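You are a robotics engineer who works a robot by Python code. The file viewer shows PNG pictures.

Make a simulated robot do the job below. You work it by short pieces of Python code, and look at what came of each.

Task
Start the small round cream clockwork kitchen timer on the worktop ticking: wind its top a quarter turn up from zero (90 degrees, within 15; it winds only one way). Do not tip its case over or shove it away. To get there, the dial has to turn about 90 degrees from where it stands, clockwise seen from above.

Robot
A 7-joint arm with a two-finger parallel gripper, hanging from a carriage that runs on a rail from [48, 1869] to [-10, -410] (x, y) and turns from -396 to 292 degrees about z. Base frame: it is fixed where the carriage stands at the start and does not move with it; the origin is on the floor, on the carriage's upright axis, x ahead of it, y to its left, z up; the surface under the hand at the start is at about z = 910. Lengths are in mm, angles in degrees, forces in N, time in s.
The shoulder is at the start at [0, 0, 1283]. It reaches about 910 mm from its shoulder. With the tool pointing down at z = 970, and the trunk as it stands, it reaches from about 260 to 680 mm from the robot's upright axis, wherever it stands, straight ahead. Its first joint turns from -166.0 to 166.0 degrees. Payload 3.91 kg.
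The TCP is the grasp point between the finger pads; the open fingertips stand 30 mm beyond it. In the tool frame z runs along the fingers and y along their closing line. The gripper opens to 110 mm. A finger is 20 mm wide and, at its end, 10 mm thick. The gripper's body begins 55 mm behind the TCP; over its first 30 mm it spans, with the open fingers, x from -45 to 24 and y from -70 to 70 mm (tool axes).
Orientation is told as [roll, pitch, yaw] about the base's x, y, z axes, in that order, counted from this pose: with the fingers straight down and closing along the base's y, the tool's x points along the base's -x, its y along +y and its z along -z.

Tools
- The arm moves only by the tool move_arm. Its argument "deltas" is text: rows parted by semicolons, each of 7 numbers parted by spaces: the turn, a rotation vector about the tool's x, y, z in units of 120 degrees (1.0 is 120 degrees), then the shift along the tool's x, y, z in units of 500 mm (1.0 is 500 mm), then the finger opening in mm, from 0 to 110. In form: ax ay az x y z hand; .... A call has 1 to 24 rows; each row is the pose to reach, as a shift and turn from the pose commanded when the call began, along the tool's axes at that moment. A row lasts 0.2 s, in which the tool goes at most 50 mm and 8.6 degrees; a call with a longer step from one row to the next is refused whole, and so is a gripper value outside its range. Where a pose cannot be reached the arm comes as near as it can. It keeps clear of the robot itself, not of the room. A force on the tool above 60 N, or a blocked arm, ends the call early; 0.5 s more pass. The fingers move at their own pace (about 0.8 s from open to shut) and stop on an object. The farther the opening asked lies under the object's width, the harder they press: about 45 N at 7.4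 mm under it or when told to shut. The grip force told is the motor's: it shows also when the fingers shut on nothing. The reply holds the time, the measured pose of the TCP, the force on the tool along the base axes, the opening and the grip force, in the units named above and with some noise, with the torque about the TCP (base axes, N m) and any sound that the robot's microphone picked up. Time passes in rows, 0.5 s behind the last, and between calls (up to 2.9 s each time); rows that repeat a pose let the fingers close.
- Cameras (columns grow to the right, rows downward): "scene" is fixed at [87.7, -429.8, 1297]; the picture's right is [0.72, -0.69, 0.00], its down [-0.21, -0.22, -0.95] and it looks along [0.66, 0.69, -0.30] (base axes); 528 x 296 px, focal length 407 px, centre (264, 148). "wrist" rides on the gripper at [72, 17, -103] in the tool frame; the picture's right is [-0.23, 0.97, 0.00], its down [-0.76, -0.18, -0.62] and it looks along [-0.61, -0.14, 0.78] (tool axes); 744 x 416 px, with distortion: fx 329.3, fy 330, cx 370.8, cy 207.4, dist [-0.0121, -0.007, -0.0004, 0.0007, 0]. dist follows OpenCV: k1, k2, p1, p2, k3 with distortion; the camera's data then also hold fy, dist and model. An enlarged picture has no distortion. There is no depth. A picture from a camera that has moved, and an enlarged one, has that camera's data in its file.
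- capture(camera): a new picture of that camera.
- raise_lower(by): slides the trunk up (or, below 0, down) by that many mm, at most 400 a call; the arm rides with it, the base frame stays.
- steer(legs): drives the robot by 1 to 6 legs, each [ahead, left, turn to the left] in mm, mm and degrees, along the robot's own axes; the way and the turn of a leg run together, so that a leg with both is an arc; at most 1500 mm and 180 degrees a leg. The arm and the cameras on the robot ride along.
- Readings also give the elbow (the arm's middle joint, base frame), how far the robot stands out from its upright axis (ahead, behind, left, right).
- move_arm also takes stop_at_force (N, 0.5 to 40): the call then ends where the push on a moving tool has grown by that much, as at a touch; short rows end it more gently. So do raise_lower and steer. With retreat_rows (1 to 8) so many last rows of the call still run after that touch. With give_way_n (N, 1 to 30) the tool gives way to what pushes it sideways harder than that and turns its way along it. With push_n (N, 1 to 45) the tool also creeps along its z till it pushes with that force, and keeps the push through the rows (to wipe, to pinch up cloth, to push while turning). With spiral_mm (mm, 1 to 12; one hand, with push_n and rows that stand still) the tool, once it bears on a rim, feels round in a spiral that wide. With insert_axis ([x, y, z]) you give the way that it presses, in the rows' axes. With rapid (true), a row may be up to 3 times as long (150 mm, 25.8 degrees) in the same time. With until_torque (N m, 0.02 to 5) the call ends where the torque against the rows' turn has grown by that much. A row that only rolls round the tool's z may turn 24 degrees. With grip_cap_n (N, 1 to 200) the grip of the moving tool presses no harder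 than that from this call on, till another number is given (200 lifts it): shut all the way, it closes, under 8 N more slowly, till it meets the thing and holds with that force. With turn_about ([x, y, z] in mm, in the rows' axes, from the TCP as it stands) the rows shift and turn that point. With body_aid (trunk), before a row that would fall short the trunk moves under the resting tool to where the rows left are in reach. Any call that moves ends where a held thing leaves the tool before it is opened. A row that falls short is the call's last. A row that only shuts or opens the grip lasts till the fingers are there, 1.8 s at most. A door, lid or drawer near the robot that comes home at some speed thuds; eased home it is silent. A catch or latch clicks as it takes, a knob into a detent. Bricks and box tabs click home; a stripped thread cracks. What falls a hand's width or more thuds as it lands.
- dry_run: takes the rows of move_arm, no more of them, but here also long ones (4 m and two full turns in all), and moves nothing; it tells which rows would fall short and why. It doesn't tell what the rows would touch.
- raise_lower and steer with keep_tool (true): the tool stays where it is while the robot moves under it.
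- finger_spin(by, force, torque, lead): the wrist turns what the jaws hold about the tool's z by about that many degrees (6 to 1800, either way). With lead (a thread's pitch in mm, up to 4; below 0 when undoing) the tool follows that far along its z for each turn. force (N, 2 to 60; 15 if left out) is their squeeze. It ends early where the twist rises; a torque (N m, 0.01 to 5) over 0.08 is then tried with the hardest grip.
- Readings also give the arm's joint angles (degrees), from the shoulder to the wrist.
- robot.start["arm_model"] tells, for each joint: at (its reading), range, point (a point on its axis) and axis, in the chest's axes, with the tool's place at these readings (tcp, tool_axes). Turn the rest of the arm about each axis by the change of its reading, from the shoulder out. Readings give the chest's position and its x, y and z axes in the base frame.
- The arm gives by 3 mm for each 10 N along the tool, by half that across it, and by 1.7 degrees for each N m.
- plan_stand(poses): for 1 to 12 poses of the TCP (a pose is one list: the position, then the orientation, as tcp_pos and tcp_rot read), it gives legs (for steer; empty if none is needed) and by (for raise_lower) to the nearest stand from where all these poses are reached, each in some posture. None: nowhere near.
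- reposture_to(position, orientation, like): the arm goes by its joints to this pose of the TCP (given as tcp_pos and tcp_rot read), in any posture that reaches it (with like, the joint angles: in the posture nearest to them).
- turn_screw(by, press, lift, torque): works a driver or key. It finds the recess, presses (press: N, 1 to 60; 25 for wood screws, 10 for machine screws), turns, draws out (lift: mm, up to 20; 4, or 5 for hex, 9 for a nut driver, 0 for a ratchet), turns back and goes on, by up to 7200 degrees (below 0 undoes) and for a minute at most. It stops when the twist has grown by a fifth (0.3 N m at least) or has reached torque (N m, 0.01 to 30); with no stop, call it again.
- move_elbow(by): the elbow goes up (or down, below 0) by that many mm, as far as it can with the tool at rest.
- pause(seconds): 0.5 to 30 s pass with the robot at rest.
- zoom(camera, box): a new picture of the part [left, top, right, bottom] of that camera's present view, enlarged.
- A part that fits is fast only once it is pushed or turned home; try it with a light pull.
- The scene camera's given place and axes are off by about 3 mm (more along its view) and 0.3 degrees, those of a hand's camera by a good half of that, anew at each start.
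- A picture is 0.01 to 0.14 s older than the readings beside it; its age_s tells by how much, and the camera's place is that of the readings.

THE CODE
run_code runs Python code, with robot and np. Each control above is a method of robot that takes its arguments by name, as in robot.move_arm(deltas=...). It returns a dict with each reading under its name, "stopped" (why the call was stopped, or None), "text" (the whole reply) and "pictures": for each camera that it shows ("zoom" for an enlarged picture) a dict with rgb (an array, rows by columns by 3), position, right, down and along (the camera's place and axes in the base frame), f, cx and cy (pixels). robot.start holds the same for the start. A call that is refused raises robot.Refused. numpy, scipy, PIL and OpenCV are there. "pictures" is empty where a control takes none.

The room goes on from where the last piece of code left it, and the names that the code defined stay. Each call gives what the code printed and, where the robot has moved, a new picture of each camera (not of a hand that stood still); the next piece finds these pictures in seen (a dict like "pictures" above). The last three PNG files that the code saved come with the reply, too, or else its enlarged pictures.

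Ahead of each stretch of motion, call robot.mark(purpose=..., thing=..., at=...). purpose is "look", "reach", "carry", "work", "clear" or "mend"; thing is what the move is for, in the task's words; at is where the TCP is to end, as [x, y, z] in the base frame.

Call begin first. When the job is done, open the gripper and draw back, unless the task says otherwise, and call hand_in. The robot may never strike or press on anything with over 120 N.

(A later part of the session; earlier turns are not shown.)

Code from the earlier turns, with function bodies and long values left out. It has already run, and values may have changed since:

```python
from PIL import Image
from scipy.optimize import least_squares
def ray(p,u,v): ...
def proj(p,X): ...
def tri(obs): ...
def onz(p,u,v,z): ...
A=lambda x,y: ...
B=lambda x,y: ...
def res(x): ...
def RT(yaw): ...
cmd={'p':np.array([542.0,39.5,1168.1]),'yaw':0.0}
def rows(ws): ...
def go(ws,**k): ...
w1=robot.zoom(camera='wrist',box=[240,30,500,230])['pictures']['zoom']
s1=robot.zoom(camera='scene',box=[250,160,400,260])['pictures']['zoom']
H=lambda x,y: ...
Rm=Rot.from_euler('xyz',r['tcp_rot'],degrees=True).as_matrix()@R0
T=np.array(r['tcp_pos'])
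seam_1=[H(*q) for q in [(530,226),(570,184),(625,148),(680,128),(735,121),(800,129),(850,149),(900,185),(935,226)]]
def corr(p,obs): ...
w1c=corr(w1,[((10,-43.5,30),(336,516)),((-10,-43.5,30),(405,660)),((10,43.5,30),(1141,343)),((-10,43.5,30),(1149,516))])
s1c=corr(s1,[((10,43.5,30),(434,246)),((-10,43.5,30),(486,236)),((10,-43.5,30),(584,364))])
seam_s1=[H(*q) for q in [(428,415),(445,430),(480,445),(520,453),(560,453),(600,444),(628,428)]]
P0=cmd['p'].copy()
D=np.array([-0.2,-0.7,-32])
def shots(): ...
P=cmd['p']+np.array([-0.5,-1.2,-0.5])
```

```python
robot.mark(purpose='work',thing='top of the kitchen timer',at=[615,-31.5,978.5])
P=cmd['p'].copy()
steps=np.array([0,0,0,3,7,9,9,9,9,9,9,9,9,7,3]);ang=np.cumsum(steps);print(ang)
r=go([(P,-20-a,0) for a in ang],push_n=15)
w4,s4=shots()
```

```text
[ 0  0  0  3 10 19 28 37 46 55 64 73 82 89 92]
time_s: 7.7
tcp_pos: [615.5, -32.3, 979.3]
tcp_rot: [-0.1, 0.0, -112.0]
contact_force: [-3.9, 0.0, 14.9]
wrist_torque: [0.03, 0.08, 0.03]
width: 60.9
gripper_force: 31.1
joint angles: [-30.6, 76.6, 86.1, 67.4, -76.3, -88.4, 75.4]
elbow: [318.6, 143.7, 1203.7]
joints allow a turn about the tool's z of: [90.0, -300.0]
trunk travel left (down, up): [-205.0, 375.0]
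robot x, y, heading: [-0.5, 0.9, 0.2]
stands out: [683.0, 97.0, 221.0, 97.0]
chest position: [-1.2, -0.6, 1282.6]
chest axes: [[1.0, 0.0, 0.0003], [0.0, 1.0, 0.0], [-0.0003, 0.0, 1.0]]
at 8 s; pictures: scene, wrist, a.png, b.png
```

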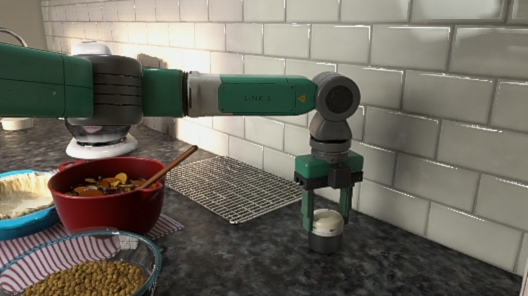

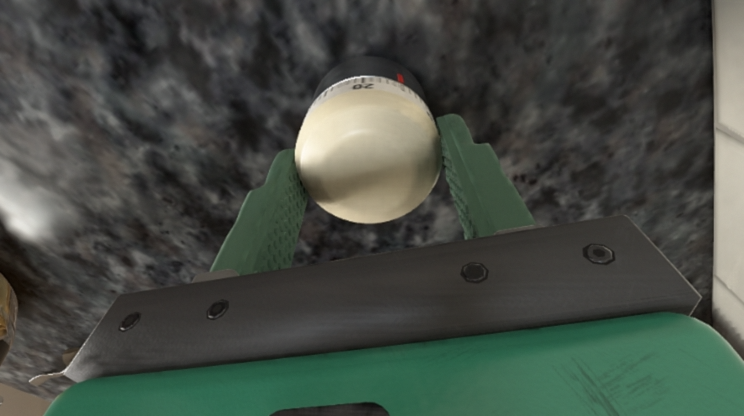

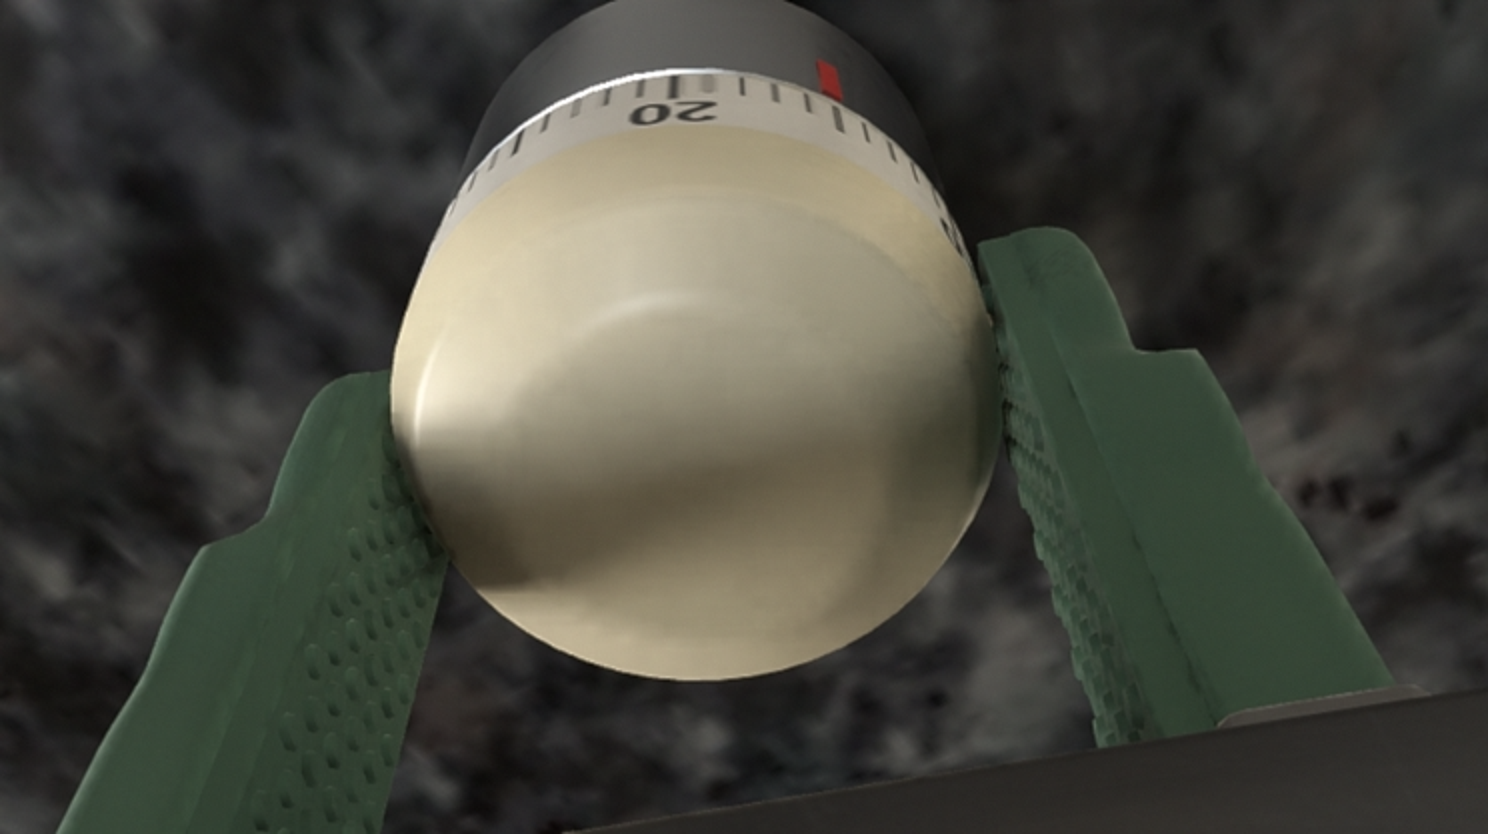

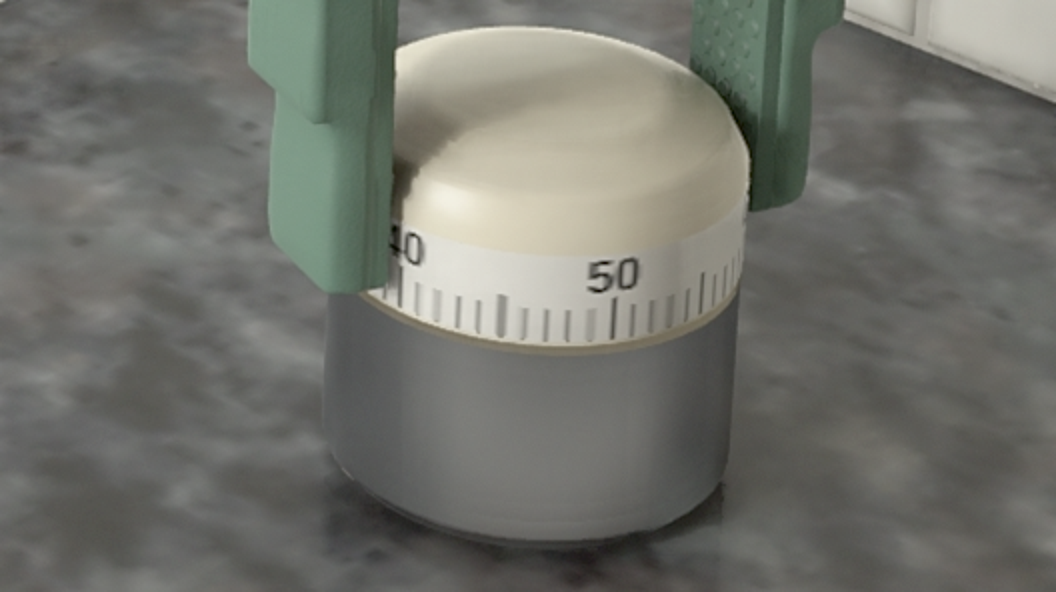

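```python
robot.mark(purpose='clear',thing='kitchen timer',at=[615.5,-32,1090])
P=cmd['p'].copy();U=np.array([0,0,1.])
r=go([(P+U*h,-112,w) for h,w in ((3.5,0),(3.5,82),(15,86),(45,90),(80,90),(105,90),(115,90))])
w5=robot.capture(camera='wrist')['pictures']['wrist']
u,v=proj(w5,[615.5,-32,945])[0]
w5=robot.zoom(camera='wrist',box=[int(u-70),int(v-55),int(u+70),int(v+55)])['pictures']['zoom']
s5=robot.zoom(camera='scene',box=[281,207,369,257])['pictures']['zoom']
Image.fromarray(w5['rgb']).resize((1488,834),Image.BICUBIC).save('a.png')
Image.fromarray((255*(s5['rgb']/255.)**0.6).astype(np.uint8)).resize((1056,592),Image.BICUBIC).save('b.png')
```

```text
time_s: 9.8
tcp_pos: [612.6, -32.6, 1087.4]
tcp_rot: [0.0, 0.1, -112.0]
contact_force: [-0.1, 0.6, -0.2]
wrist_torque: [0.03, 0.01, -0.01]
width: 89.8
gripper_force: 0.1
joint angles: [-31.4, 85.0, 81.1, 71.0, -82.3, -96.7, 73.2]
elbow: [321.1, 155.5, 1254.8]
joints allow a turn about the tool's z of: [90.0, -250.0]
trunk travel left (down, up): [-205.0, 375.0]
robot x, y, heading: [-0.5, 0.9, 0.2]
stands out: [680.0, 97.0, 231.0, 97.0]
chest position: [-1.4, -0.6, 1282.5]
chest axes: [[1.0, 0.0, 0.0001], [0.0, 1.0, 0.0], [-0.0001, 0.0, 1.0]]
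at 10 s; pictures: scene, wrist, a.png, b.png
```

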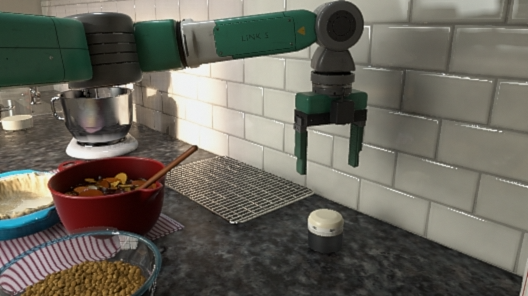

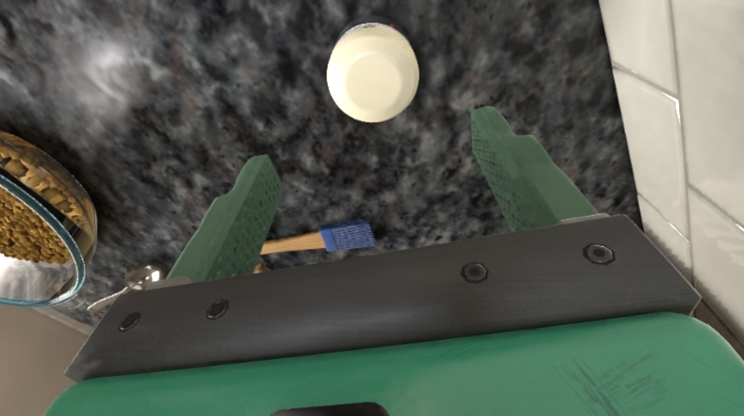

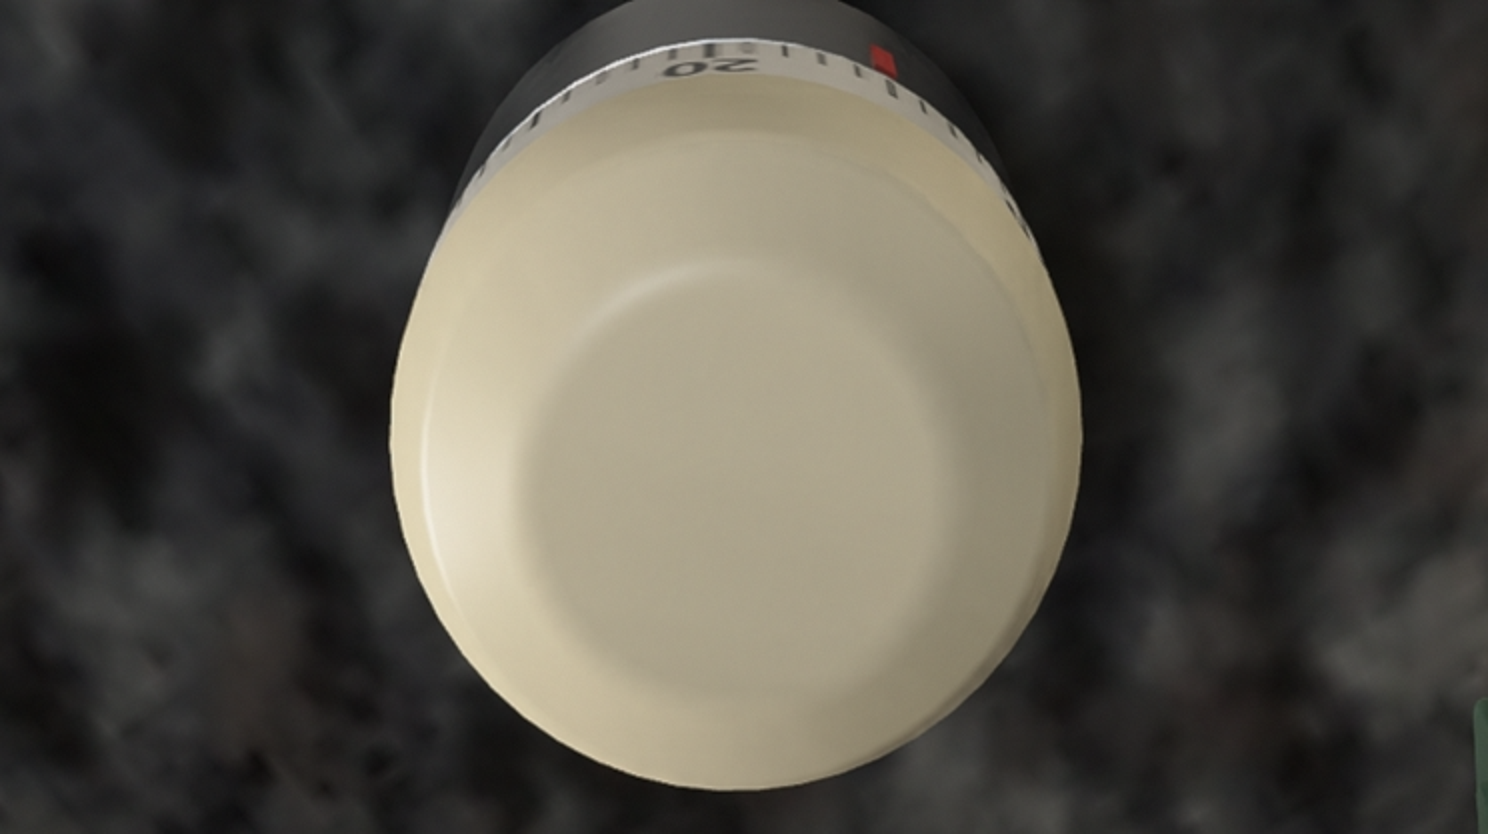

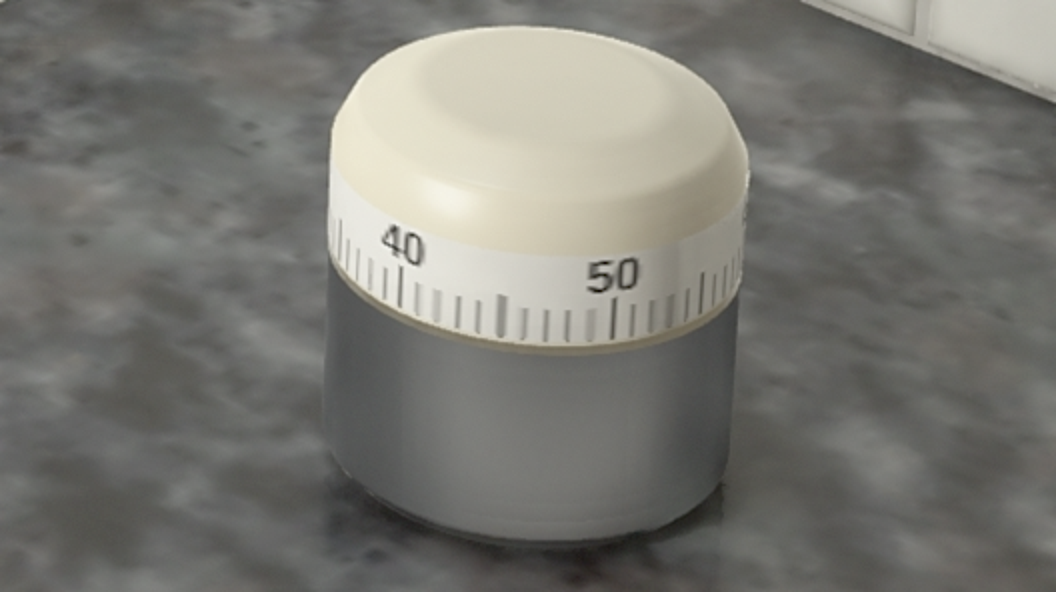

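Request:
hand_in()

```text
Handed in.
```

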